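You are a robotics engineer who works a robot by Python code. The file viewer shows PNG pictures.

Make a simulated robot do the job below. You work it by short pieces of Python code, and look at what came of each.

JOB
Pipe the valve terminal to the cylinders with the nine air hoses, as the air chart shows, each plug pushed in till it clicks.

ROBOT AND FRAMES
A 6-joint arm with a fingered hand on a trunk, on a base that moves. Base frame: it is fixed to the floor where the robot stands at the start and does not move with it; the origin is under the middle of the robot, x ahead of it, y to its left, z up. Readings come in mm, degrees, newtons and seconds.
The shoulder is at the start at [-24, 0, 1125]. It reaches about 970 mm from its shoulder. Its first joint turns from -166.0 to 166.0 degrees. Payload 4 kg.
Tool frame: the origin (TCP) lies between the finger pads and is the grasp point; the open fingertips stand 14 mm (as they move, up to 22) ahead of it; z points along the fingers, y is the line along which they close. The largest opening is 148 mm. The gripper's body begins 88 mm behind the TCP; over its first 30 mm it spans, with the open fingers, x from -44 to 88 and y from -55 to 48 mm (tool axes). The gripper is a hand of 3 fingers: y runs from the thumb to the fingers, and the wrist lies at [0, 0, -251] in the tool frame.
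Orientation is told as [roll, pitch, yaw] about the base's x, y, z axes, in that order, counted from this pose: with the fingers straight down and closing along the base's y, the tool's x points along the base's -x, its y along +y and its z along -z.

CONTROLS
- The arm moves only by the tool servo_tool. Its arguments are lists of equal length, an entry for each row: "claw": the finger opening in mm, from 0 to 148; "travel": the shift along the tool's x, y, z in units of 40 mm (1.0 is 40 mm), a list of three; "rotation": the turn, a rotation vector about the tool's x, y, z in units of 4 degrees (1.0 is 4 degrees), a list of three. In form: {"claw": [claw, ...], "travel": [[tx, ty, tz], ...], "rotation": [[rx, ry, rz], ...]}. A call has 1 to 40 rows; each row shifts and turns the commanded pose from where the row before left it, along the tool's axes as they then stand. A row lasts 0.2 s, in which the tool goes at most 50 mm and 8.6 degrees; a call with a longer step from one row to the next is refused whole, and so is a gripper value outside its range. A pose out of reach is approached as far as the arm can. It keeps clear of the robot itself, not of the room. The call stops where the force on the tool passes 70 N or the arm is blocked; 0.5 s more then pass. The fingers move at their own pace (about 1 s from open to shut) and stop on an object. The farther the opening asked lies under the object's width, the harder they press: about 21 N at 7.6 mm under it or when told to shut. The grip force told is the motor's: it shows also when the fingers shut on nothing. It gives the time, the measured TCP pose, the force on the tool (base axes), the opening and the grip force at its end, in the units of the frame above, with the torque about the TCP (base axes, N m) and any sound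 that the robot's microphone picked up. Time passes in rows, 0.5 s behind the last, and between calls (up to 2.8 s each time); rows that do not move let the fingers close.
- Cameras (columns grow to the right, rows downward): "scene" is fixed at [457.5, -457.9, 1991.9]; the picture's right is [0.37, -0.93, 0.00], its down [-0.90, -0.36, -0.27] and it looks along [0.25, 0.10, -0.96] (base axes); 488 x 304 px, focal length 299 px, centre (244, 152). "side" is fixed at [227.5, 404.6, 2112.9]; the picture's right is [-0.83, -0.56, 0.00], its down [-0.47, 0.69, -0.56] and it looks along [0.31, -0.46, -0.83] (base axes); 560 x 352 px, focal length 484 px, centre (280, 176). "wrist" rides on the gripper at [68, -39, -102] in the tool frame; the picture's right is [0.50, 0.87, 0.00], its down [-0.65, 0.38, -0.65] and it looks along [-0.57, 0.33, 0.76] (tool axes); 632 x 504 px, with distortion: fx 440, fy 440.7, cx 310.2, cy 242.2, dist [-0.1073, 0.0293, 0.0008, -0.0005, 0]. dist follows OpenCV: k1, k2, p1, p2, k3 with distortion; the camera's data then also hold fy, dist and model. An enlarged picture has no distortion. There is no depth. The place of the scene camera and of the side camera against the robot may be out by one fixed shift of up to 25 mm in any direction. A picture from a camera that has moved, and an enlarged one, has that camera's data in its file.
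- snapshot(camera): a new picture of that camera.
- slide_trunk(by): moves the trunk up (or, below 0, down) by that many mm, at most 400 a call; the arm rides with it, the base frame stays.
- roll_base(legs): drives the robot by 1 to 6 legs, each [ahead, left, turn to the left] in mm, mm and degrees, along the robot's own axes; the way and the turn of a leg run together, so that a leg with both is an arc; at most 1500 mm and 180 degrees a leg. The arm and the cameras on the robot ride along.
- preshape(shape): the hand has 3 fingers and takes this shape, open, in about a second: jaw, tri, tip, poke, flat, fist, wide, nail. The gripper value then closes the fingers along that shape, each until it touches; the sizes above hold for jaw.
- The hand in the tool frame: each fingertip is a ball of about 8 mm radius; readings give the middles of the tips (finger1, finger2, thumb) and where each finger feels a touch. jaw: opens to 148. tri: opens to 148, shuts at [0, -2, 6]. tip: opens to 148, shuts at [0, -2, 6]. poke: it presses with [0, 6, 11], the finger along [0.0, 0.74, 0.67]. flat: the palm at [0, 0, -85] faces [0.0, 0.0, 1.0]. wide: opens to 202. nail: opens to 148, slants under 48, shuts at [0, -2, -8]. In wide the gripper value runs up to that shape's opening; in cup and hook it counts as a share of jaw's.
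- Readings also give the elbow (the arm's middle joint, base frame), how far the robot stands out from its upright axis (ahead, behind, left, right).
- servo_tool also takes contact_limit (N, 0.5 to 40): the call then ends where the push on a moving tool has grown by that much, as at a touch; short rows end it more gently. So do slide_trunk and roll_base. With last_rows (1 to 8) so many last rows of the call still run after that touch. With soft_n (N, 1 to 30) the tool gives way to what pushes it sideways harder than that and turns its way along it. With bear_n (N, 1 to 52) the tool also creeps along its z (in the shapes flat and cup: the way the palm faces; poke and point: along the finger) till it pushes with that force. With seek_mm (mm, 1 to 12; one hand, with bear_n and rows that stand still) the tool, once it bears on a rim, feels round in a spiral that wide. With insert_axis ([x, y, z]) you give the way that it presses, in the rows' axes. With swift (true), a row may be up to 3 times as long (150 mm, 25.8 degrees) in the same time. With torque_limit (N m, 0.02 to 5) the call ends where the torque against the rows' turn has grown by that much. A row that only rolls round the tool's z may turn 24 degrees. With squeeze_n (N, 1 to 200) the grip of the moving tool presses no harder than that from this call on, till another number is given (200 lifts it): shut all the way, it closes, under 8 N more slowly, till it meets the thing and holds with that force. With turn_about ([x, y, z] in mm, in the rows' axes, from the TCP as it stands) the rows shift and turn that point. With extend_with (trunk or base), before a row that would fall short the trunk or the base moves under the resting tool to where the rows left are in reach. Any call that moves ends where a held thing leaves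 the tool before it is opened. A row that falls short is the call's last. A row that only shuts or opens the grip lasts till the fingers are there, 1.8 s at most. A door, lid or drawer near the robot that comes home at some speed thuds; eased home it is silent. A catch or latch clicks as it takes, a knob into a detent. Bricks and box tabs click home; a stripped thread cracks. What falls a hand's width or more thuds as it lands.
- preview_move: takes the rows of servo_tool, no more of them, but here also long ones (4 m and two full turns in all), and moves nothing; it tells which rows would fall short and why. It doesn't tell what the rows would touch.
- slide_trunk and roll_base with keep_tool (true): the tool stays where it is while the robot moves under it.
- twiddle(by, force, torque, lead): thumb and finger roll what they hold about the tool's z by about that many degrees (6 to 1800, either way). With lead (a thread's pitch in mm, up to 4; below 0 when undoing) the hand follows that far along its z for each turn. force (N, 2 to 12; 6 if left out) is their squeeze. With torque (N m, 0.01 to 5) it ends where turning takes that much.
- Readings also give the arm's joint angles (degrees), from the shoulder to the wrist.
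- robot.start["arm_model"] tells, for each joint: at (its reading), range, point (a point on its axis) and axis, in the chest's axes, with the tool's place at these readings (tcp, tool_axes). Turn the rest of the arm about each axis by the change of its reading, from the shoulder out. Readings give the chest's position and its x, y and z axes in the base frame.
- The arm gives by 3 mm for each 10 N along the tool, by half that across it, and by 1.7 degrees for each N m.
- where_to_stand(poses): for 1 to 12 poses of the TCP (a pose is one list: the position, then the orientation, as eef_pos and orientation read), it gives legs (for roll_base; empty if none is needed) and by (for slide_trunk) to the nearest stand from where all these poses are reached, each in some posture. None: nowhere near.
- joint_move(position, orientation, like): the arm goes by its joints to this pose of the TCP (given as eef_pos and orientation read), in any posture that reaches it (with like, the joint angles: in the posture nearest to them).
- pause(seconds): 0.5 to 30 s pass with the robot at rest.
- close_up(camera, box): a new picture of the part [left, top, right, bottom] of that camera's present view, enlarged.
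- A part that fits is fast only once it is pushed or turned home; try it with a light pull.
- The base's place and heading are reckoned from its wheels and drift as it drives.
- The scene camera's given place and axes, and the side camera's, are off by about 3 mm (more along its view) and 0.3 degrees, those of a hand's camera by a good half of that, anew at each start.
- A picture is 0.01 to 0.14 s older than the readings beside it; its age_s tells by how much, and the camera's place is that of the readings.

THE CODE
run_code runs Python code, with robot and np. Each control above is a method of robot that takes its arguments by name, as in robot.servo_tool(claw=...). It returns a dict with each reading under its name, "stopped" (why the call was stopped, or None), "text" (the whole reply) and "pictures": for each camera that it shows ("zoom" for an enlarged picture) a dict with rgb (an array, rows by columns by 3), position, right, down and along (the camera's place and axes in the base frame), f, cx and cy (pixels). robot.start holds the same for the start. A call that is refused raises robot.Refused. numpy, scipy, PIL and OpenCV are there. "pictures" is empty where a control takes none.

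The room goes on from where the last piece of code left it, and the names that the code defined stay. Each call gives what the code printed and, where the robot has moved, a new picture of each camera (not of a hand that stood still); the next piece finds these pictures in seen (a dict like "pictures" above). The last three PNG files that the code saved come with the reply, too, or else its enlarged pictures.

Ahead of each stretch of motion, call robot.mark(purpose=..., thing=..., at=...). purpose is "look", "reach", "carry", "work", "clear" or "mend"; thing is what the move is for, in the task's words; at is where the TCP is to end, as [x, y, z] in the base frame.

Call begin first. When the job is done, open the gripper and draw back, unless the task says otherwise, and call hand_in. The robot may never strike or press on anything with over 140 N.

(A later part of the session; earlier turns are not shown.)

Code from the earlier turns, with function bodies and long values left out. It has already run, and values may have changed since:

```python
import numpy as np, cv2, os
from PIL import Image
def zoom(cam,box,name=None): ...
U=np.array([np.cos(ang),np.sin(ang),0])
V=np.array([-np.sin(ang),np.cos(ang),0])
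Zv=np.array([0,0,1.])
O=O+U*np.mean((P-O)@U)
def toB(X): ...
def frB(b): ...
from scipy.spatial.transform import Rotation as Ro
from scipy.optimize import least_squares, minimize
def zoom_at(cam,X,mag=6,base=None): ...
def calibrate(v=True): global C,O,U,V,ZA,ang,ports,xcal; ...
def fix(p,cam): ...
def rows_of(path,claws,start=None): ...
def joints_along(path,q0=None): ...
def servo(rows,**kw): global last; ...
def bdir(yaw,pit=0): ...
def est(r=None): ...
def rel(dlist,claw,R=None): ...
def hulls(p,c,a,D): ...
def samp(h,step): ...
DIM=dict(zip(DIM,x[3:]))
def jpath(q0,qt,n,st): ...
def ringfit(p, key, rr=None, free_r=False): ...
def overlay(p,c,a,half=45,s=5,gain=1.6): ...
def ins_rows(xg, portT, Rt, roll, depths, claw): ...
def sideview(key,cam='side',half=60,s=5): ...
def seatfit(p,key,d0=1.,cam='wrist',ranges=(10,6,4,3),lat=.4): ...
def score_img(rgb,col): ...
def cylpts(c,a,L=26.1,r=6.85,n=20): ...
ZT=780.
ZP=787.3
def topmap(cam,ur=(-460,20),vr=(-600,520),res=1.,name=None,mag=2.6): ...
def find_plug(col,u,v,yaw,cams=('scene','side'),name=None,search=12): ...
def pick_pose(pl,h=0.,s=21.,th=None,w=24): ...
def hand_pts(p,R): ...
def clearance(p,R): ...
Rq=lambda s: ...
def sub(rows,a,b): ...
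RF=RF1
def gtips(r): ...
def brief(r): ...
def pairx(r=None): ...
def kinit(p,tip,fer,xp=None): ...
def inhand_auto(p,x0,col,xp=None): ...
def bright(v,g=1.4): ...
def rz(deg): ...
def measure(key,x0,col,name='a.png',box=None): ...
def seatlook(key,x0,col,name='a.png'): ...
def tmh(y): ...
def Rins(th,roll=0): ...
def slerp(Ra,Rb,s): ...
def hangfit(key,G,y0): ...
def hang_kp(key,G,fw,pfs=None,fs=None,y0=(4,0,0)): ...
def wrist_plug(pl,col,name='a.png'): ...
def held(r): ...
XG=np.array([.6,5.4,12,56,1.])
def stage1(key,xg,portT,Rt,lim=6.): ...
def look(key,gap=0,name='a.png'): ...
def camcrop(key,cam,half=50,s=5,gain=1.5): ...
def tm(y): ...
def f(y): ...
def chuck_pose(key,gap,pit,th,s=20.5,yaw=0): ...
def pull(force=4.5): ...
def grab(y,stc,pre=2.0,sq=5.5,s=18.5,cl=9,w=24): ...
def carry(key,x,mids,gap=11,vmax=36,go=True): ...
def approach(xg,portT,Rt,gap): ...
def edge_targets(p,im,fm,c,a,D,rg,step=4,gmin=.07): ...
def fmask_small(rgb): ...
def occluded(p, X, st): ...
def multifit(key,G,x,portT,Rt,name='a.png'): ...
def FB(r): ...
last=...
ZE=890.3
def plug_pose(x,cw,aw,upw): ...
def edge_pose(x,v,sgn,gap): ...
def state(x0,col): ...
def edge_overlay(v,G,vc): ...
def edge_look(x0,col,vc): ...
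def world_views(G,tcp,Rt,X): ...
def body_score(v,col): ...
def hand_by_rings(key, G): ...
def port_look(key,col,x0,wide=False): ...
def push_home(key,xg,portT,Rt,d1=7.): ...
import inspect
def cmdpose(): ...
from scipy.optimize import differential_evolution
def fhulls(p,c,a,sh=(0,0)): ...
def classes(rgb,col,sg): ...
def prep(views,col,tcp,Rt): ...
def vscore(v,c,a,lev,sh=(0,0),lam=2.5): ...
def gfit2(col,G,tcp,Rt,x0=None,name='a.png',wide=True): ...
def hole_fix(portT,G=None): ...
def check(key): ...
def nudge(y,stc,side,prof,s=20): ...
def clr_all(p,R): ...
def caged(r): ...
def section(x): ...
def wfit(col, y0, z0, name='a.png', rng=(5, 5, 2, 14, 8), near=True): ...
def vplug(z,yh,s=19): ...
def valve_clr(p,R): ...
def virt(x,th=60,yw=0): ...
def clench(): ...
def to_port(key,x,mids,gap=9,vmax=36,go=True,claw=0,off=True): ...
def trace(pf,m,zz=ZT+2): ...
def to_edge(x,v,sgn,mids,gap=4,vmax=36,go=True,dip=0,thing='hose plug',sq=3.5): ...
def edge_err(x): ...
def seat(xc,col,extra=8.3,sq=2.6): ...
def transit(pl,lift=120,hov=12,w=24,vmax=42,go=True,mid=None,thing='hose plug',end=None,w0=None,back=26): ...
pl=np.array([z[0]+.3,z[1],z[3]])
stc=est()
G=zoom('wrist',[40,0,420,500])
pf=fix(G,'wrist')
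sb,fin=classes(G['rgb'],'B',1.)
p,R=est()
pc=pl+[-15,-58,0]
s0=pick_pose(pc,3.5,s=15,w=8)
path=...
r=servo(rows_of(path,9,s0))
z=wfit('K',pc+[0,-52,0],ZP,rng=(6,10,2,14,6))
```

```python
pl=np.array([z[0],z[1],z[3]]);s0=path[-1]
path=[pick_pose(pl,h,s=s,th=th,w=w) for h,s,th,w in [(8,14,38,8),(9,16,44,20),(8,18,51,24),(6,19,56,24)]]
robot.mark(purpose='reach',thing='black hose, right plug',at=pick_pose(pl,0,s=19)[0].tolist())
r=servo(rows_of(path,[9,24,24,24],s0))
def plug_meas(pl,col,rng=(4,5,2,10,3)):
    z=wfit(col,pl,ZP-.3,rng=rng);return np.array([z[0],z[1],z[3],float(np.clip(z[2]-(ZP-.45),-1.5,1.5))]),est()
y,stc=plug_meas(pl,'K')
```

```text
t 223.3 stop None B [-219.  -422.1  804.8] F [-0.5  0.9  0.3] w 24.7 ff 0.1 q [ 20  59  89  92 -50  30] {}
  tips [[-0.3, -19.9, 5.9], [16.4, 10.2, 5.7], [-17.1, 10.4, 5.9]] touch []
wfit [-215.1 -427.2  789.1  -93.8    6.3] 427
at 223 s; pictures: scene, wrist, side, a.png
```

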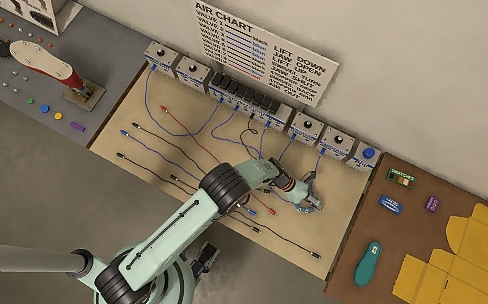

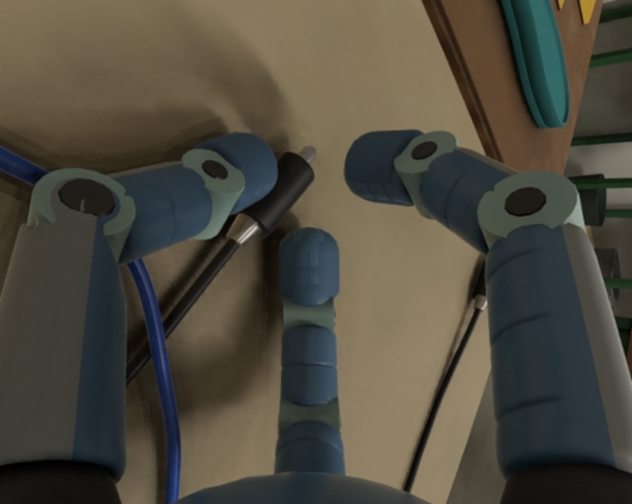

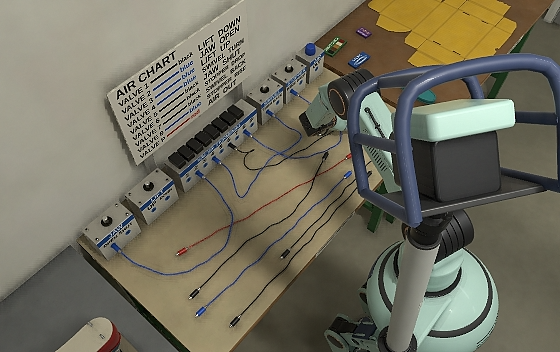

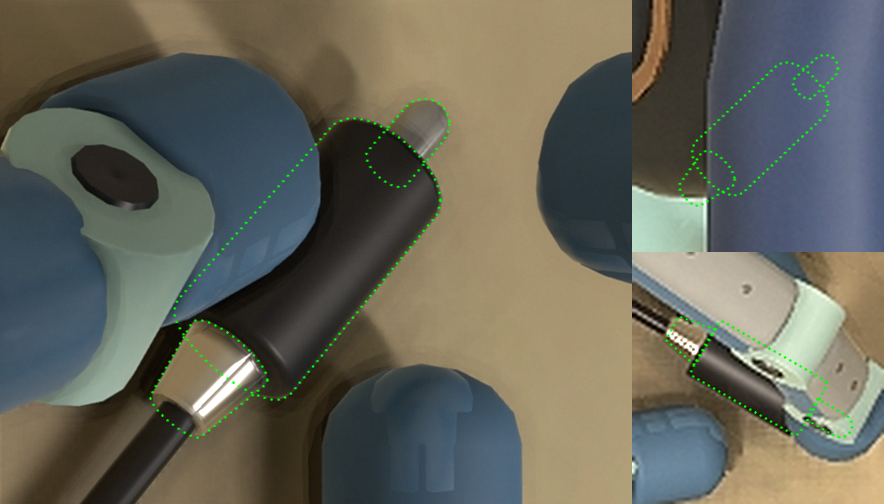

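```python
y[3]=.5
r=grab(y,stc,pre=3,sq=4,s=19.5,w=24);print(held(r))
xa,v=state(XG,'K');Image.fromarray(v).save('a.png')
```

```text
t 224.6 stop None B [-214.6 -418.5  799.7] F [ 0.2 -0.9  2.5] w 24.5 ff 0.1 q [ 20  60  87  93 -50  29] {}
  tips [[-0.3, -19.9, 5.9], [17.1, 10.1, 6.8], [-17.2, 9.8, 6.2]] touch [None, [20.6, 17.2, 10.5], [-14.4, 14.4, 14.9]]
t 225.6 stop None B [-216.2 -418.4  797.8] F [1.3 0.3 2.6] w 20.4 ff 4.3 q [ 20  60  87  93 -50  29] {}
  tips [[-0.5, -12.8, 3.8], [14.7, 6.1, 4.0], [-12.7, 7.3, 3.9]] touch [None, [7.5, 7.0, 5.2], [-8.4, 10.1, 8.2]]
True
inhand [ 0.79  2.36 12.04 46.99 -1.06] sd [0.23 0.17 0.39 0.68 0.44] [0.02, 0.04, 0.49] [15, 42, 27] tip [  0.38 -12.87  28.38]
  pair up 2.3 s 21.9; third up 16.7 s 8.7
at 226 s; pictures: scene, wrist, side, a.png
```

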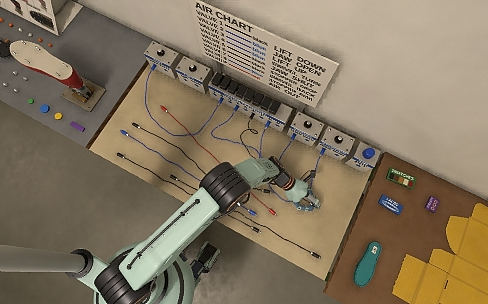

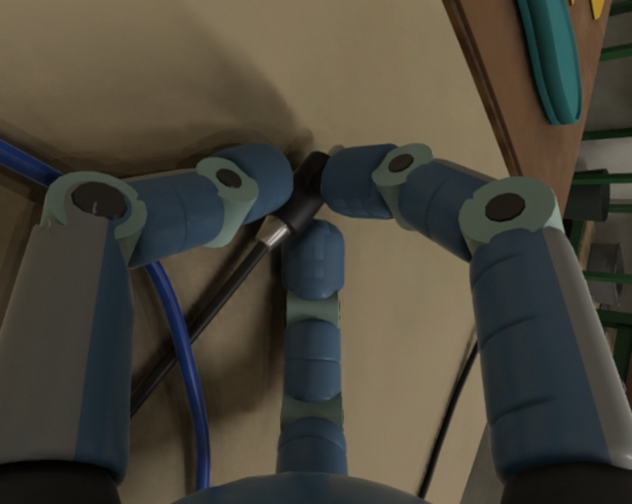

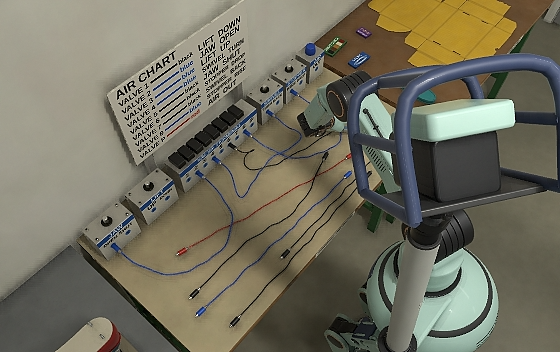

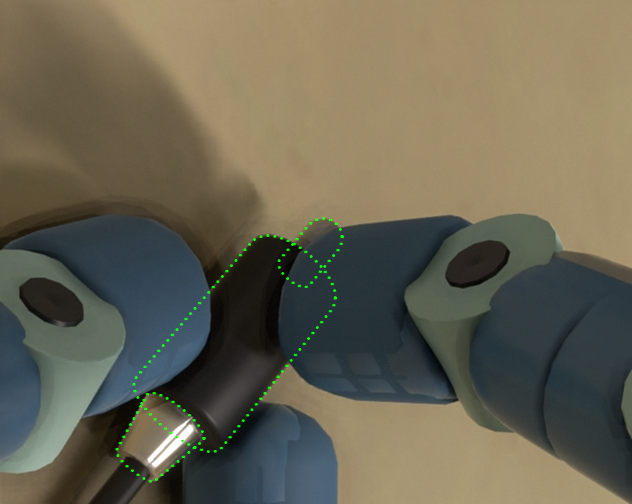

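```python
xv=virt(xa,57,0)
r=to_edge(xv,-398,-1,[(-195,-442,885,.25),(-110,-440,938,.6),(-55,-408,936,.85)],gap=4,thing='black hose plug',sq=4)
if held(r):
    xc=edge_look(xa,'K',-398);section(xc);print(np.round(edge_err(xc),1))
```

```text
11 jmin [ 14.  47.  71.  76. -50.  28.   0.] jmax [ 23.  60.  93.  94. -43.  67.   0.] dq [2. 4. 5. 4. 3. 8. 0.] clear [94, 66, 40, 16, -6, -10] valves 85
t 228.3 stop None B [ -13.4 -390.3  908.1] F [-3.9  0.4  0.2] w 16.9 ff 3.9 q [ 14  60  70  77 -46  66] {}
  tips [[-0.5, -12.8, 3.8], [13.6, 1.7, 4.3], [-11.3, 6.5, 4.5]] touch [None, [9.9, 5.1, 10.7], [-8.5, 4.8, 11.3]]
[ -13.5 -390.5  908. ] [ -14.1 -389.   905.8]
inhand [ 1.43  3.29 12.55 56.26 -2.29] sd [0.37 0.27 0.6  0.81 0.65] [0.4, 0.55, 0.56] [6, 23, 17] tip [ 0.54 -9.1  31.11]
  pair up 3.8 s 20.3; third up 18.2 s 11.3
gap 5.7 lat 1.5 dir [ 0.01 -1.    0.04]
plug(u,z-ZE) [-7.8, 9.9] tips [[-19.4, 24.1], [-20.4, 5.4], [0.1, 20.2]] angle,dist [(83, 18.3), (28, 13.3), (6, 13.2)]
[5.5 1.3 3.8]
at 228 s; pictures: scene, wrist, side, a.png
```

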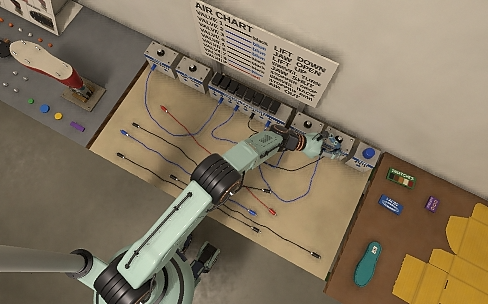

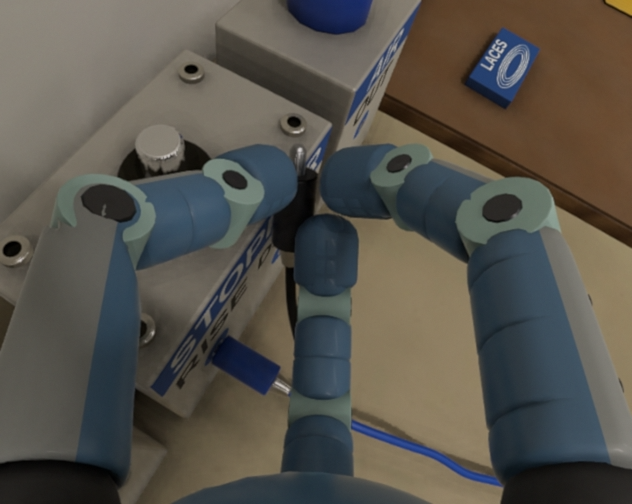

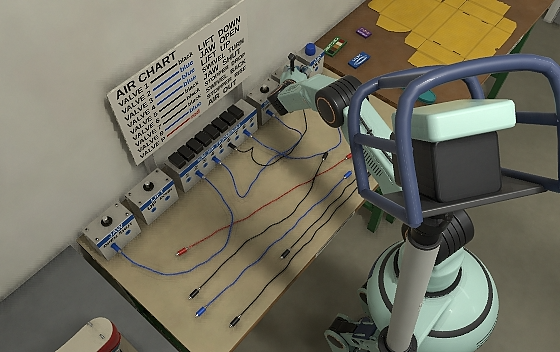

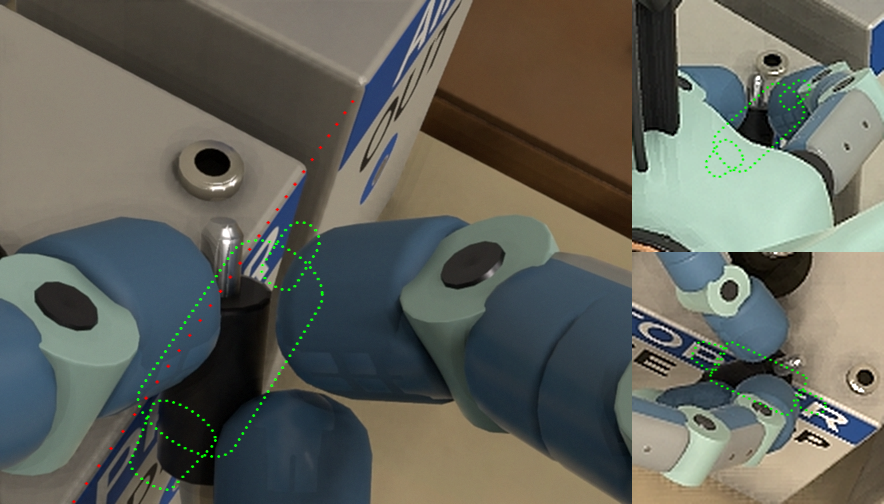

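```python
def wfit_any(col,lo,hi,name='a.png',seed=1):
    tcp,Rt=est();lo=np.array(lo,float);hi=np.array(hi,float);X=frB((lo+hi)[:3]/2);G=zoom_at('wrist',X,2.8,fix(robot.snapshot(camera='wrist')['pictures']['wrist'],'wrist'))
    views=world_views(G,tcp,Rt,X);prep(views,col,tcp,Rt);tm=lambda z:(frB(z[:3]),bdir(z[3],z[4]))
    TT=[tcp+Rt@np.array(t) for t in last['touch'] if t is not None]
    def f(z,lev):
        c,a=tm(z);return -sum(vscore(v,c,a,lev)*(.6 if v['far'] else 1) for v in views)+sum(6*(np.linalg.norm(np.cross(t-c,a))-6.8)**2 for t in TT)
    s=differential_evolution(f,list(zip(lo,hi)),args=(0,),popsize=14,maxiter=55,polish=False,seed=seed);z=s.x
    s=minimize(f,z,args=(1,),method='Nelder-Mead',options=dict(initial_simplex=np.r_[[z],z+np.diag([.6,.6,.6,2,2])],maxfev=350,xatol=.03,fatol=.05));z=s.x;c,a=tm(z);print('wfit',z.round(1),round(-s.fun),'touch s',[round(13-(t-c)@a,1) for t in TT],'dir',toB(O+a).round(2),'in hand',(RF.T@Rt.T@(c-tcp)).round(1),(RF.T@Rt.T@a).round(2))
    vis=bright(G['rgb'])
    for h in hulls(views[0]['p'],c,a,DIM):
        for q in samp(h,7)[0]: cv2.circle(vis,tuple(((q-.5)*16).astype(int)),10,(0,255,0),-1,cv2.LINE_AA,4)
    Image.fromarray(np.hstack([vis,np.vstack([overlay(v['p'],c,a,42,3,1.6)[1] for v in views if v['far']])])).save(name);return z
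z=wfit_any('K',[-18,-402,882,-150,10],[2,-380,905,-20,85])
p,R=est();print([toB(p+R@np.array(t)).round(1) for t in last['fingertips']],[toB(p+R@np.array(t)).round(1) for t in last['touch'] if t is not None])
topmap('side',ur=(-300,20),vr=(-500,0),res=.6,name='b.png',mag=4);
```

```text
wfit [  -6.5 -397.6  893.3  -56.8   56.8] 466 touch s [np.float64(15.0), np.float64(-0.2)] dir [ 0.3  -0.46  0.84] in hand [ 5.5  9.  14.3] [-0.81 -0.56  0.18]
[array([ -19.4, -400.6,  914.4]), array([ -20.4, -393.1,  895.7]), array([   0.1, -390.8,  910.5])] [array([ -13.3, -396.7,  893.8]), array([  -0.3, -397.5,  906.9])]
at 228 s; pictures: a.png, b.png
```

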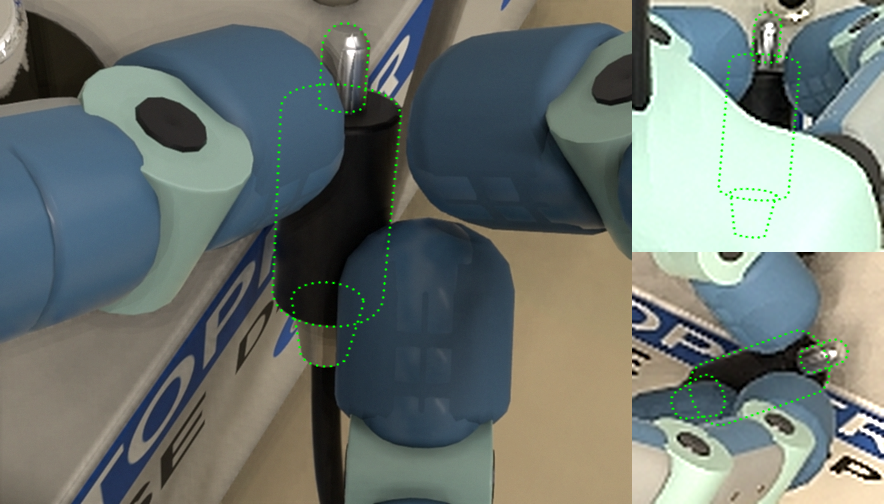

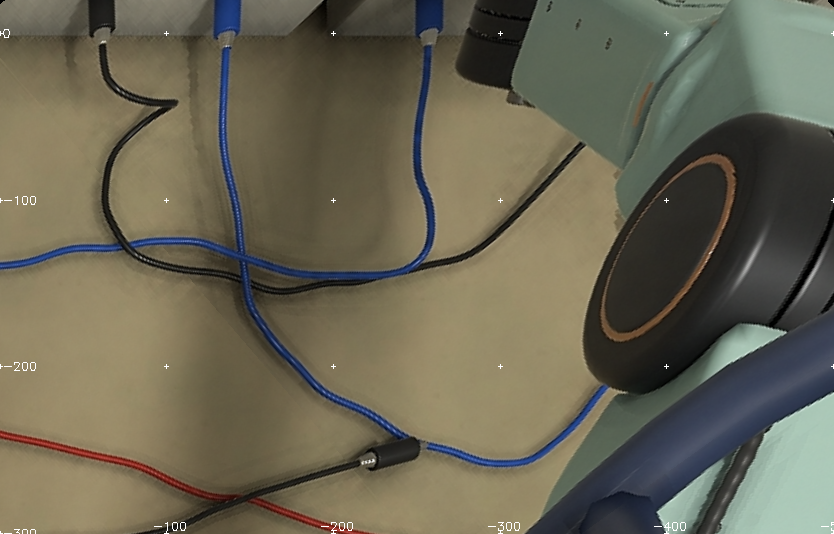

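```python
def plan_roll(z,Rb,wlist,n=12,Fn=3.8):
    p,Ra=est();c=frB(z[:3]);a=bdir(z[3],z[4]);b=p+Ra@np.array(last['fingertips'][1])
    ne=np.cross(a,V);ne/=np.linalg.norm(ne);ne*=np.sign(-ne@U)
    rv=Ro.from_matrix(Rb@Ra.T).as_rotvec();out=[];D=None
    for k in range(n+1):
        R=Ro.from_rotvec(rv*k/n).as_matrix()@Ra;d=b-c;s=d@a;nn=d-a*s;D=D or np.linalg.norm(nn);nn/=np.linalg.norm(nn);b=c+a*s+nn*D
        F=(nn+ne);F*=Fn/np.linalg.norm(F);t=RF@np.array([.5,-.866,0]);dl=(R.T@F)@t/.62;r_=np.interp(k/n,np.linspace(0,1,len(wlist)),wlist)/2+8
        f2=RF@np.array([.866*r_,.5*r_,5.])+t*dl;tcp=b-R@f2;info=[]
        for g in ([0,-r_,5.],[-.866*r_,.5*r_,5.]):
            q=tcp+R@RF@np.array(g);e=q-c;sa=e@a;rad=np.linalg.norm(e-a*sa)
            db=np.hypot(max(abs(sa)-13,0),max(rad-6.85,0));dp=np.hypot(max(sa-19.7,0,13-sa),rad)-2.6;qb=toB(q)
            info.append((round(min(db,dp)-8,1),round(13-sa),round(np.hypot(max(-qb[0],0),max(qb[2]-ZE,0))-8,1)))
        out.append((tcp-.55*F,R,r_*2-16));print(k,'s %.1f phi %.0f dl %.1f'%(13-s,np.degrees(np.arctan2(np.cross(ne,nn)@a,ne@nn)),dl),'f1/thumb(gap,s,block)',np.array(info).tolist(),clearance(tcp,R))
        b=b+np.cross(rv/n,nn*7.3)
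    return out
a=bdir(z[3],z[4]);zt=U*np.cos(np.radians(4))-Zv*np.sin(np.radians(4));yg=-(a-zt*(a@zt));yg/=np.linalg.norm(yg);Rb=np.stack([np.cross(yg,zt),yg,zt],1)@RF.T
PR_=plan_roll(z,Rb,[9,14,17,18,18]);J=joints_along([q[:2] for q in PR_]);print(J.round()[::3]);print(toB(PR_[0][0]).round(1),toB(cmdpose()[0]).round(1))
```

```text
0 s 17.2 phi -12 dl 5.0 f1/thumb(gap,s,block) [[4.9, -2.0, 22.5], [-0.7, 0.0, 12.0]] (-10, 87)
1 s 17.1 phi -10 dl 4.8 f1/thumb(gap,s,block) [[5.6, -3.0, 23.6], [1.6, 0.0, 12.9]] (-10, 85)
2 s 17.0 phi -7 dl 4.6 f1/thumb(gap,s,block) [[6.4, -5.0, 24.8], [4.0, 1.0, 13.7]] (-8, 84)
3 s 16.8 phi -5 dl 4.3 f1/thumb(gap,s,block) [[7.4, -6.0, 26.0], [6.4, 1.0, 14.5]] (-4, 83)
4 s 16.6 phi -3 dl 4.0 f1/thumb(gap,s,block) [[8.1, -7.0, 26.7], [8.4, 2.0, 14.7]] (0, 81)
5 s 16.4 phi -1 dl 3.7 f1/thumb(gap,s,block) [[8.8, -8.0, 27.5], [10.3, 4.0, 14.9]] (3, 80)
6 s 16.2 phi 1 dl 3.4 f1/thumb(gap,s,block) [[9.6, -9.0, 28.4], [12.2, 5.0, 15.2]] (5, 79)
7 s 16.0 phi 3 dl 3.1 f1/thumb(gap,s,block) [[9.9, -9.0, 28.8], [13.4, 7.0, 15.2]] (7, 78)
8 s 15.7 phi 6 dl 2.7 f1/thumb(gap,s,block) [[10.4, -9.0, 29.2], [14.4, 9.0, 15.4]] (10, 78)
9 s 15.4 phi 8 dl 2.4 f1/thumb(gap,s,block) [[10.8, -10.0, 29.6], [15.4, 11.0, 15.9]] (11, 78)
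10 s 15.1 phi 10 dl 2.0 f1/thumb(gap,s,block) [[11.1, -9.0, 29.9], [15.9, 12.0, 16.5]] (11, 77)
11 s 14.8 phi 12 dl 1.6 f1/thumb(gap,s,block) [[11.3, -9.0, 30.1], [16.4, 14.0, 17.4]] (11, 78)
12 s 14.5 phi 14 dl 1.3 f1/thumb(gap,s,block) [[11.6, -9.0, 30.3], [16.7, 16.0, 18.6]] (11, 78)
[[ 14.  60.  70.  78. -46.  65.   0.]
 [ 18.  58.  83.  41. -47.  88.   0.]
 [ 24.  58.  89.   9. -54. 101.   0.]
 [ 32.  61.  88. -18. -61. 107.   0.]
 [ 38.  66.  78. -44. -66. 112.   0.]]
[ -12.1 -390.2  907.4] [ -11.4 -390.8  907.9]
at 228 s; pictures: none, as the robot has not moved
```

```python
PR_=plan_roll(z,Rb,[9,9,9,9],n=15)
robot.mark(purpose='mend',thing='black hose plug (slipped, pinned on the STOPPER block)',at=PR_[-1][0].tolist())
r=servo(rows_of([q[:2] for q in PR_[1:6]],9,PR_[0][:2]))
if FB(r)[0]<-1: z=wfit_any('K',z-[6,8,8,20,15],z+[6,8,6,20,20])
```

```text
0 s 17.2 phi -12 dl 5.0 f1/thumb(gap,s,block) [[4.9, -2.0, 22.5], [-0.7, 0.0, 12.0]] (-10, 87)
1 s 17.1 phi -10 dl 4.8 f1/thumb(gap,s,block) [[4.8, -2.0, 22.5], [0.6, 1.0, 11.9]] (-10, 85)
2 s 17.0 phi -8 dl 4.7 f1/thumb(gap,s,block) [[4.7, -2.0, 22.5], [1.8, 2.0, 11.9]] (-9, 83)
3 s 16.9 phi -7 dl 4.5 f1/thumb(gap,s,block) [[4.7, -2.0, 22.6], [3.0, 3.0, 11.8]] (-6, 81)
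4 s 16.8 phi -5 dl 4.3 f1/thumb(gap,s,block) [[4.7, -2.0, 22.6], [4.0, 4.0, 11.7]] (-3, 80)
5 s 16.6 phi -3 dl 4.0 f1/thumb(gap,s,block) [[4.8, -2.0, 22.7], [4.9, 5.0, 11.7]] (1, 78)
6 s 16.5 phi -1 dl 3.8 f1/thumb(gap,s,block) [[4.9, -2.0, 22.8], [5.7, 7.0, 11.7]] (4, 77)
7 s 16.3 phi 0 dl 3.5 f1/thumb(gap,s,block) [[5.0, -2.0, 22.9], [6.5, 8.0, 11.8]] (5, 76)
8 s 16.1 phi 2 dl 3.3 f1/thumb(gap,s,block) [[5.1, -2.0, 23.0], [7.1, 9.0, 12.0]] (7, 75)
9 s 15.9 phi 4 dl 3.0 f1/thumb(gap,s,block) [[5.2, -2.0, 23.1], [7.7, 10.0, 12.4]] (9, 74)
10 s 15.7 phi 6 dl 2.7 f1/thumb(gap,s,block) [[5.4, -3.0, 23.3], [8.2, 11.0, 12.8]] (10, 74)
11 s 15.5 phi 7 dl 2.5 f1/thumb(gap,s,block) [[5.5, -3.0, 23.4], [8.7, 12.0, 13.3]] (10, 73)
12 s 15.2 phi 9 dl 2.2 f1/thumb(gap,s,block) [[5.7, -3.0, 23.6], [9.0, 13.0, 14.0]] (11, 73)
13 s 15.0 phi 11 dl 1.9 f1/thumb(gap,s,block) [[5.8, -3.0, 23.7], [9.4, 14.0, 14.7]] (12, 73)
14 s 14.7 phi 13 dl 1.6 f1/thumb(gap,s,block) [[6.0, -3.0, 23.9], [9.7, 15.0, 15.6]] (11, 74)
15 s 14.4 phi 14 dl 1.3 f1/thumb(gap,s,block) [[6.2, -3.0, 24.0], [9.9, 16.0, 16.5]] (11, 74)
t 229.8 stop stopped in row 5: the held thing left the tool; the commanded pose is now the measured one B [ -15.9 -389.3  908.4] F [-3.3 -0.4  0.8] w 13.7 ff 3.7 q [ 18  58  84  40 -48  88] {'stopped in row 5': 'the held thing left the tool; the commanded pose is now the measured one'}
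  tips [[-0.6, -8.6, 2.7], [8.6, 1.6, 2.5], [-9.0, 5.6, 3.9]] touch [None, [6.4, 3.6, 9.0], None]
wfit [  -5.  -392.1  899.9  -57.2   47.7] 255 touch s [np.float64(14.5)] dir [ 0.36 -0.57  0.74] in hand [-0.4  8.8 11.3] [-0.59 -0.68  0.44]
at 230 s; pictures: scene, wrist, side, a.png
```

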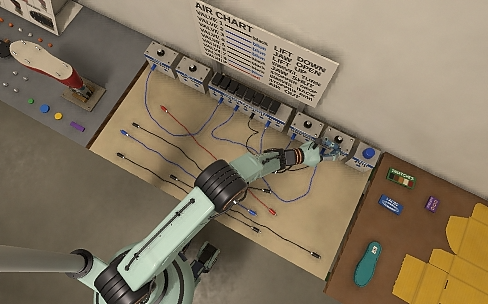

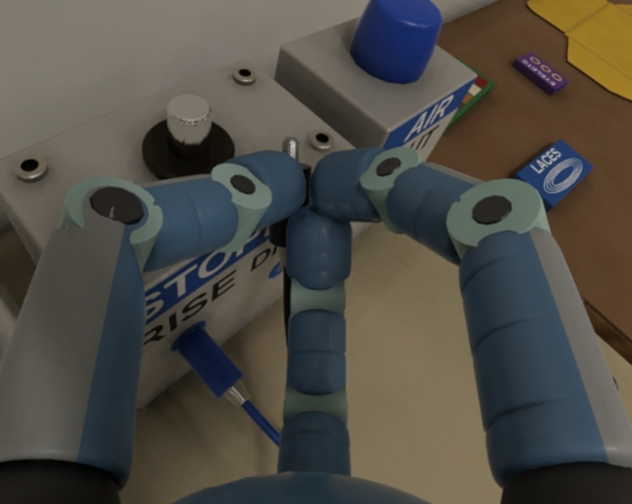

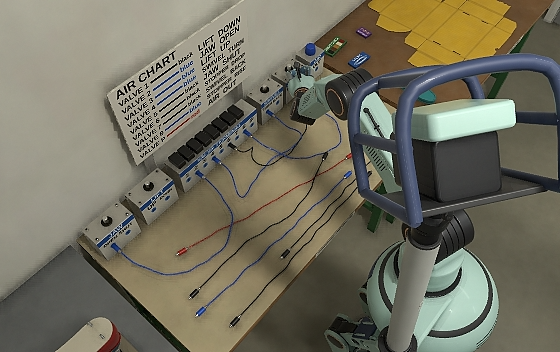

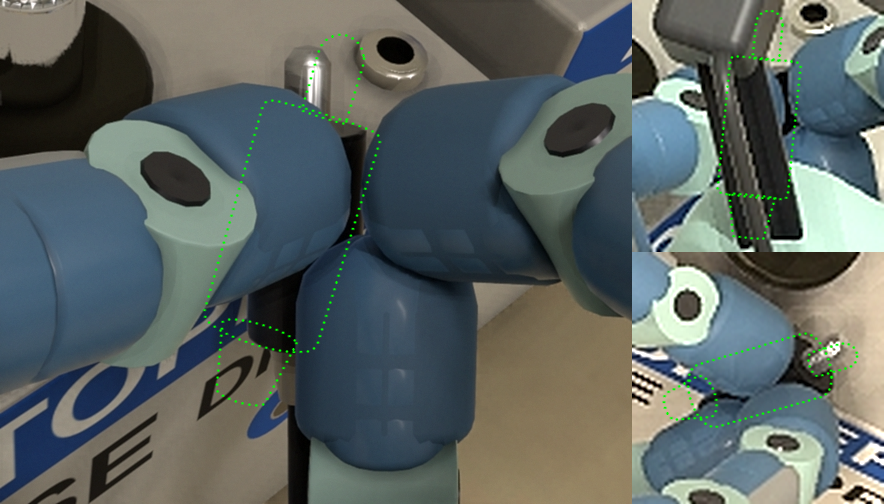

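```python
def pinfit(col,lo,hi,name='a.png',seed=1):
    # plug pinned against the block: height along, v, lean in v, lean over the edge
    tcp,Rt=est();X=tcp+Rt@np.array([0,0,12.]);G=zoom_at('wrist',X,2.2,fix(robot.snapshot(camera='wrist')['pictures']['wrist'],'wrist'))
    views=world_views(G,tcp,Rt,X);prep(views,col,tcp,Rt)
    def tm(z):
        lv,lu=np.radians(z[2:4]);a=np.array([np.sin(lu),np.tan(lv),np.cos(lu)]);a/=np.linalg.norm(a);n=np.array([-np.cos(lu),0,np.sin(lu)])
        c=np.array([0,z[1],ZE])+n*(6.85+z[4])+a*z[0];return frB(c),frB(a)-frB([0,0,0])
    TT=[tcp+Rt@np.array(t) for t in last['touch'] if t is not None]
    def f(z,lev):
        c,a=tm(z);return -sum(vscore(v,c,a,lev)*(.4 if v['far'] else 1) for v in views)+sum(4*(np.linalg.norm(np.cross(t-c,a))-6.8)**2 for t in TT)+6*z[4]**2
    s=differential_evolution(f,list(zip(lo,hi)),args=(0,),popsize=12,maxiter=45,polish=False,seed=seed);z=s.x
    s=minimize(f,z,args=(1,),method='Nelder-Mead',options=dict(initial_simplex=np.r_[[z],z+np.diag([.6,.6,2,2,.5])],maxfev=350,xatol=.03,fatol=.05));z=s.x;c,a=tm(z);ab=toB(O+a)
    o=np.r_[toB(c),np.degrees(np.arctan2(ab[1],ab[0])),np.degrees(np.arcsin(ab[2]))];print('pinfit',z.round(1),o.round(1),round(-s.fun),'touch s',[round(13-(t-c)@a,1) for t in TT],'dir',ab.round(2))
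    vis=bright(G['rgb'])
    for h in hulls(views[0]['p'],c,a,DIM):
        for q in samp(h,7)[0]: cv2.circle(vis,tuple(((q-.5)*16).astype(int)),10,(0,255,0),-1,cv2.LINE_AA,4)
    Image.fromarray(np.hstack([vis,np.vstack([overlay(v['p'],c,a,42,3,1.6)[1] for v in views if v['far']])])).save(name);return o
z=pinfit('K',[-6,-404,-45,0,-2],[8,-388,0,35,2])
p,R=est();print([toB(p+R@np.array(t)).round(1) for t in last['fingertips']],[toB(p+R@np.array(t)).round(1) for t in last['touch'] if t is not None])
```

```text
pinfit [   8.7 -387.8  -36.5   18.4    0.1] [  -4.4 -393.   899.1  -66.8   49.7] 203 touch s [np.float64(13.5)] dir [ 0.25 -0.59  0.76]
[array([ -17.8, -396.5,  913.8]), array([ -19.4, -392.9,  900.7]), array([  -5.4, -386.2,  910.1])] [array([ -13.1, -395.8,  899.2])]
at 230 s; pictures: a.png
```

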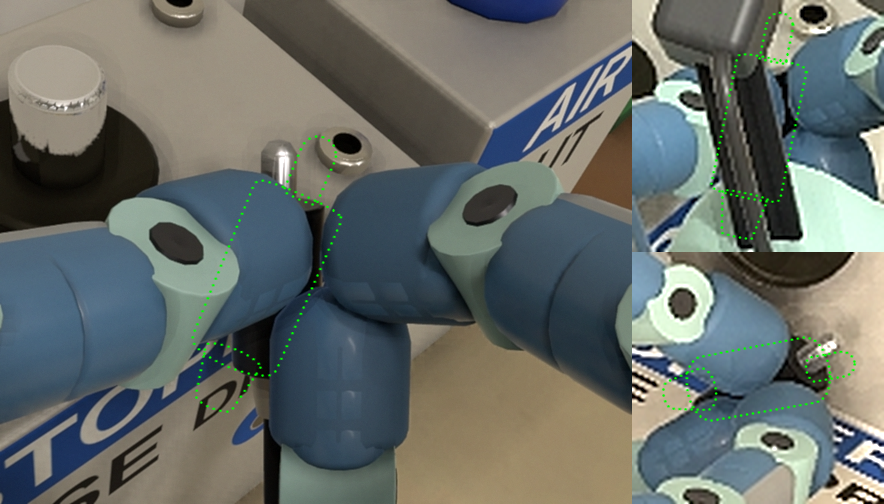

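```python
src=inspect.getsource(prep).replace("if not v['far']:\n            # the far","if not v['far'] and FARBEHIND:\n            # the far");exec(src)
FARBEHIND=False
z=pinfit('K',[-6,-402,-35,0,-2],[8,-388,5,35,2])
```

```text
pinfit [   2.1 -394.6  -17.9   33.1    0.8] [  -5.3 -395.3  896.2  -30.6   52.9] 259 touch s [np.float64(14.5)] dir [ 0.52 -0.31  0.8 ]
at 230 s; pictures: a.png
```

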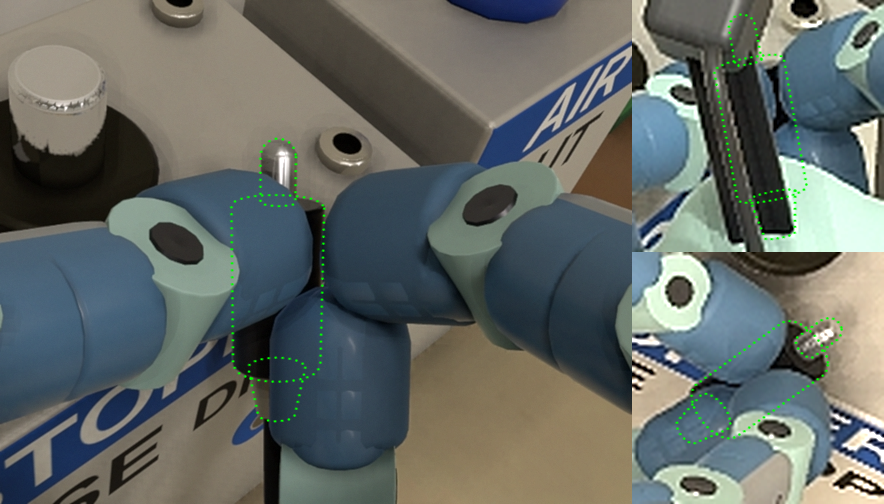

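```python
def plan_roll2(z,th,extra,n=10,Fn=3.8,show=True):
    p,Ra=est();c=frB(z[:3]);a=bdir(z[3],z[4]);T=np.array(last['fingertips']);b=p+Ra@T[1];t=RF@np.array([.5,-.866,0]);F0=np.array(last['contact_force']);dl0=T[1]@t
    ne=np.cross(a,V);ne/=np.linalg.norm(ne);ne*=np.sign(-ne@U)
    up=Ro.from_rotvec(a*np.radians(extra)).apply(ne);t_=np.radians(th);zt=a*np.sin(t_)-up*np.cos(t_);yg=-a*np.cos(t_)-up*np.sin(t_);Rb=np.stack([np.cross(yg,zt),yg,zt],1)@RF.T
    rv=Ro.from_matrix(Rb@Ra.T).as_rotvec();out=[];D=None;print('turn',np.degrees(np.linalg.norm(rv)).round(),'z',toB(O+zt).round(2))
    for k in range(n+1):
        R=Ro.from_rotvec(rv*k/n).as_matrix()@Ra;d=b-c;s=d@a;nn=d-a*s;D=D or np.linalg.norm(nn);nn/=np.linalg.norm(nn);b=c+a*s+nn*D
        F=(nn+ne);F*=Fn/np.linalg.norm(F);dl=(R.T@F)@t/.8
        if k==0: dd=dl0-dl;Fs=F.copy()
        tcp=b-R@(T[1]+t*(dl+dd-dl0));info=[]
        for g in (T[0],T[2]):
            q=tcp+R@g;e=q-c;sa=e@a;rad=np.linalg.norm(e-a*sa);db=np.hypot(max(abs(sa)-13,0),max(rad-6.85,0));dp=np.hypot(max(sa-19.7,0,13-sa),rad)-2.6;qb=toB(q)
            info.append((round(min(db,dp)-8,1),round(13-sa),round(np.degrees(np.arctan2(np.cross(ne,e)@a,ne@e))),round(np.hypot(max(-qb[0],0),max(qb[2]-ZE,0))-8,1)))
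        out.append((tcp-.55*(F-Fs),R))
        if show: print(k,'s %.1f phi %.0f D %.1f dl %.1f'%(13-s,np.degrees(np.arctan2(np.cross(ne,nn)@a,ne@nn)),D,dl+dd),'f1/thumb(gap,s,phi,block)',np.array(info).tolist(),clearance(tcp,R))
        b=b+np.cross(rv/n,nn*7.3)
    return out
PR_=plan_roll2(z,25,18);print(joints_along(PR_).round()[::5])
```

```text
turn 65.0 z [ 0.99  0.14 -0.06]
0 s 17.5 phi -4 D 14.3 dl 2.9 f1/thumb(gap,s,phi,block) [[5.3, 5.0, -4.0, 21.4], [-0.4, 5.0, -58.0, 12.5]] (-4, 81)
1 s 17.4 phi -3 D 14.3 dl 2.7 f1/thumb(gap,s,phi,block) [[5.3, 5.0, -4.0, 21.5], [0.8, 6.0, -57.0, 12.5]] (0, 79)
2 s 17.3 phi -1 D 14.3 dl 2.5 f1/thumb(gap,s,phi,block) [[5.3, 5.0, -5.0, 21.6], [1.8, 7.0, -57.0, 12.6]] (3, 78)
3 s 17.3 phi 1 D 14.3 dl 2.3 f1/thumb(gap,s,phi,block) [[5.4, 5.0, -6.0, 21.7], [2.8, 8.0, -55.0, 12.7]] (5, 76)
4 s 17.1 phi 3 D 14.3 dl 2.1 f1/thumb(gap,s,phi,block) [[5.5, 5.0, -6.0, 21.8], [3.7, 10.0, -54.0, 13.0]] (7, 75)
5 s 17.0 phi 5 D 14.3 dl 1.9 f1/thumb(gap,s,phi,block) [[5.6, 5.0, -7.0, 21.9], [4.4, 11.0, -52.0, 13.3]] (9, 75)
6 s 16.9 phi 6 D 14.3 dl 1.7 f1/thumb(gap,s,phi,block) [[5.7, 5.0, -7.0, 22.0], [5.1, 12.0, -50.0, 13.8]] (9, 75)
7 s 16.7 phi 8 D 14.3 dl 1.5 f1/thumb(gap,s,phi,block) [[5.9, 5.0, -7.0, 22.1], [5.6, 14.0, -47.0, 14.4]] (9, 75)
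8 s 16.5 phi 10 D 14.3 dl 1.3 f1/thumb(gap,s,phi,block) [[6.1, 5.0, -8.0, 22.2], [6.0, 15.0, -44.0, 15.0]] (8, 75)
9 s 16.3 phi 12 D 14.3 dl 1.1 f1/thumb(gap,s,phi,block) [[6.2, 5.0, -8.0, 22.4], [6.3, 16.0, -41.0, 15.8]] (7, 76)
10 s 16.0 phi 14 D 14.3 dl 0.9 f1/thumb(gap,s,phi,block) [[6.4, 5.0, -8.0, 22.5], [6.6, 17.0, -38.0, 16.7]] (6, 77)
[[ 18.  58.  84.  40. -47.  88.   0.]
 [ 30.  61.  89. -11. -60. 105.   0.]
 [ 41.  69.  70. -55. -68. 115.   0.]]
at 230 s; pictures: none, as the robot has not moved
```

```python
for ex in (-20,-35):
    PR_=plan_roll2(z,25,ex,n=6)
```

```text
turn 54.0 z [ 0.88 -0.42 -0.21]
0 s 17.5 phi -4 D 14.3 dl 2.9 f1/thumb(gap,s,phi,block) [[5.3, 5.0, -4.0, 21.4], [-0.4, 5.0, -58.0, 12.5]] (-4, 81)
1 s 17.0 phi -4 D 14.3 dl 2.8 f1/thumb(gap,s,phi,block) [[4.6, 4.0, -9.0, 21.1], [0.6, 6.0, -63.0, 11.1]] (-2, 81)
2 s 16.6 phi -4 D 14.3 dl 2.8 f1/thumb(gap,s,phi,block) [[4.1, 4.0, -14.0, 20.6], [1.5, 8.0, -67.0, 9.7]] (1, 82)
3 s 16.1 phi -4 D 14.3 dl 2.6 f1/thumb(gap,s,phi,block) [[3.8, 4.0, -20.0, 20.2], [2.1, 11.0, -70.0, 8.4]] (2, 84)
4 s 15.7 phi -4 D 14.3 dl 2.5 f1/thumb(gap,s,phi,block) [[3.7, 4.0, -25.0, 19.7], [2.5, 13.0, -71.0, 7.2]] (2, 87)
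5 s 15.2 phi -4 D 14.3 dl 2.3 f1/thumb(gap,s,phi,block) [[3.8, 4.0, -30.0, 19.2], [2.7, 15.0, -71.0, 6.4]] (-1, 92)
6 s 14.8 phi -4 D 14.3 dl 2.0 f1/thumb(gap,s,phi,block) [[4.0, 5.0, -35.0, 18.6], [2.5, 17.0, -70.0, 5.9]] (-2, 97)
turn 56.0 z [ 0.75 -0.62 -0.2 ]
0 s 17.5 phi -4 D 14.3 dl 2.9 f1/thumb(gap,s,phi,block) [[5.3, 5.0, -4.0, 21.4], [-0.4, 5.0, -58.0, 12.5]] (-4, 81)
1 s 16.9 phi -6 D 14.3 dl 2.9 f1/thumb(gap,s,phi,block) [[4.3, 4.0, -10.0, 20.8], [0.2, 6.0, -66.0, 10.6]] (-4, 82)
2 s 16.3 phi -7 D 14.3 dl 2.9 f1/thumb(gap,s,phi,block) [[3.5, 4.0, -17.0, 20.2], [0.8, 8.0, -72.0, 8.6]] (-3, 84)
3 s 15.8 phi -8 D 14.3 dl 2.9 f1/thumb(gap,s,phi,block) [[3.0, 3.0, -25.0, 19.4], [1.2, 10.0, -77.0, 6.6]] (-1, 87)
4 s 15.3 phi -9 D 14.3 dl 2.7 f1/thumb(gap,s,phi,block) [[2.8, 4.0, -32.0, 18.5], [1.3, 13.0, -80.0, 4.7]] (-4, 91)
5 s 14.8 phi -10 D 14.3 dl 2.5 f1/thumb(gap,s,phi,block) [[2.7, 4.0, -39.0, 17.6], [1.2, 15.0, -82.0, 3.1]] (-7, 97)
6 s 14.3 phi -11 D 14.3 dl 2.3 f1/thumb(gap,s,phi,block) [[2.9, 5.0, -45.0, 16.5], [0.7, 17.0, -83.0, 2.0]] (-7, 94)
at 230 s; pictures: none, as the robot has not moved
```

```python
PR_=plan_roll2(z,28,-6,n=8,show=False);sc_=cmdpose()
print((toB(PR_[0][0])-toB(sc_[0])).round(1))
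r=servo(rows_of([(q[0]+U*.5,q[1]) for q in PR_[1:]],9,PR_[0]))
if FB(r)[0]<-.8:
    z=pinfit('K',[-6,-403,-35,10,-2],[8,-387,10,50,2]);p,R=est();print([toB(p+R@np.array(t)).round(1) for t in last['fingertips']])
```

```text
turn 55.0 z [ 0.96 -0.23 -0.13]
[-1.8 -0.2  0.4]
t 232.1 stop None B [ -18.6 -387.   905.2] F [-2.4 -0.3  1.7] w 12.2 ff 4.2 q [ 33  61  87 -24 -60  86] {}
  tips [[-0.4, -9.1, 4.9], [7.6, 3.4, 1.6], [-9.6, 5.6, 3.6]] touch [None, [5.2, 4.6, 7.7], None]
pinfit [ -16.4 -392.    -8.     8.4    0.1] [  -9.3 -389.7  875.2  -43.8   78.4] 115 touch s [np.float64(-10.0)] dir [ 0.14 -0.14  0.98]
[array([ -13.3, -389.6,  913.7]), array([ -19.4, -393.7,  900.4]), array([ -13.3, -377.4,  901.3])]
at 232 s; pictures: scene, wrist, side, a.png
```

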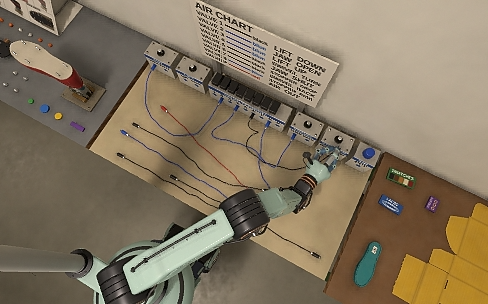

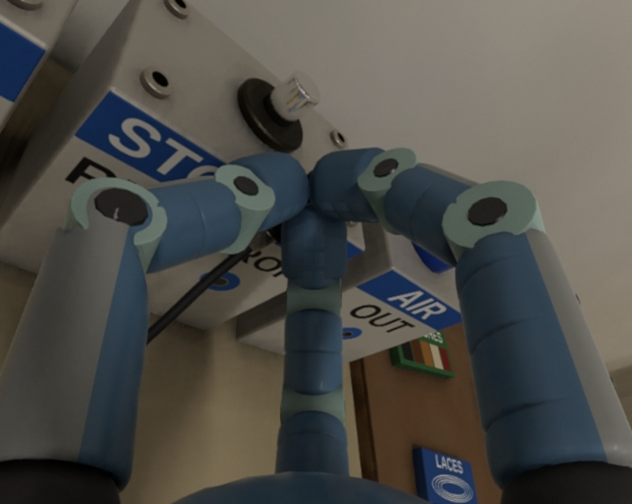

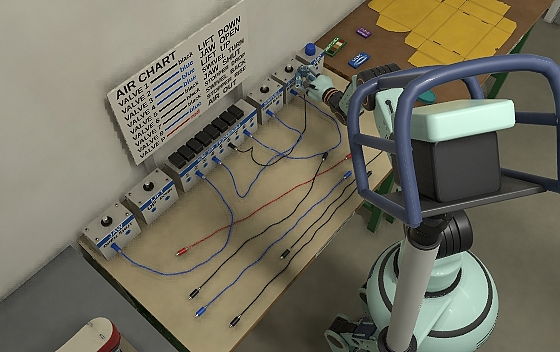

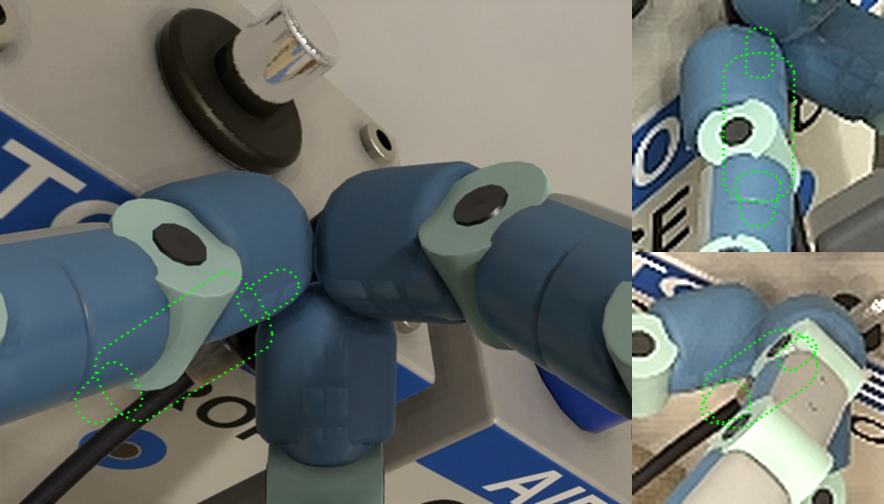

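```python
z=np.array([-5.3,-395.3,896.2,-30.6,52.9])
def show_pose(z,name='a.png'):
    c=frB(z[:3]);a=bdir(z[3],z[4]);t=[]
    for cam in ('side','scene'):
        pf=fix(zoom_at(cam,c-C[cam][:3]),cam);t.append(overlay(pf,c,a,50,4,1.5)[1])
    G=fix(zoom('wrist',[200,130,400,330]),'wrist');vis=bright(G['rgb'],1.7)
    for h in hulls(G,c,a,DIM):
        for q in samp(h,7)[0]: cv2.circle(vis,tuple(((q-.5)*16).astype(int)),10,(0,255,0),-1,cv2.LINE_AA,4)
    Image.fromarray(np.hstack(t+[vis[50:450,100:500]])).save(name)
show_pose(z)
p,R=est();print(toB(p+R@np.array(last['touch'][1])).round(1))
```

```text
[ -13.  -392.5  898.9]
at 232 s; pictures: a.png
```

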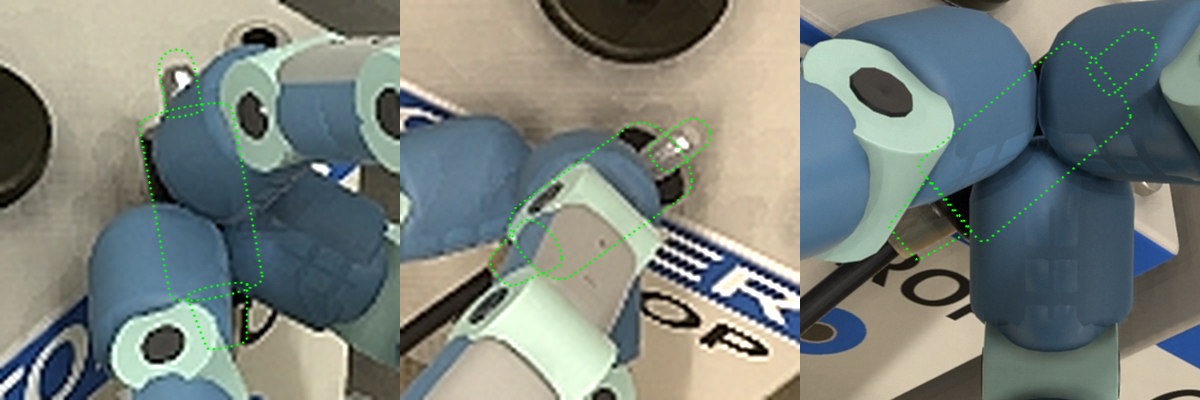

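```python
z=np.array([-6.3,-394.8,894.7,-31,54.]);a=bdir(z[3],z[4]);ne=np.cross(a,V);ne/=np.linalg.norm(ne);ne*=np.sign(-ne@U);lt=np.cross(ne,a);lt*=np.sign(lt@V)
r=servo(rel([-lt*2-ne*.6,-lt*2.7-ne*.6,-lt*2.7-ne*.7,-lt*2.3-ne*.7],9))
z[:3]+=toB(O-lt*4.7);show_pose(z);p,R=est();print([toB(p+R@np.array(t)).round(1) for t in last['fingertips']],[toB(p+R@np.array(t)).round(1) for t in last['touch'] if t is not None])
```

```text
t 233.4 stop None B [ -18.  -396.7  901.1] F [-1.5  1.   1.3] w 7.4 ff 0.0 q [ 34  63  85 -25 -60  86] {}
  tips [[-0.3, -13.5, 6.0], [14.5, 7.6, 8.1], [-10.6, 6.1, 6.6]] touch [[1.3, -9.4, 11.7], [8.7, 8.0, 9.8], [-5.0, 7.3, 8.9]]
[array([ -10.3, -400.1,  914. ]), array([ -13.5, -409.9,  890.4]), array([  -8.6, -386.1,  897. ])] [array([  -5.5, -401.9,  909.1]), array([ -10.5, -404.6,  890.9]), array([  -7.8, -391.6,  894.4])]
at 234 s; pictures: scene, wrist, side, a.png
```

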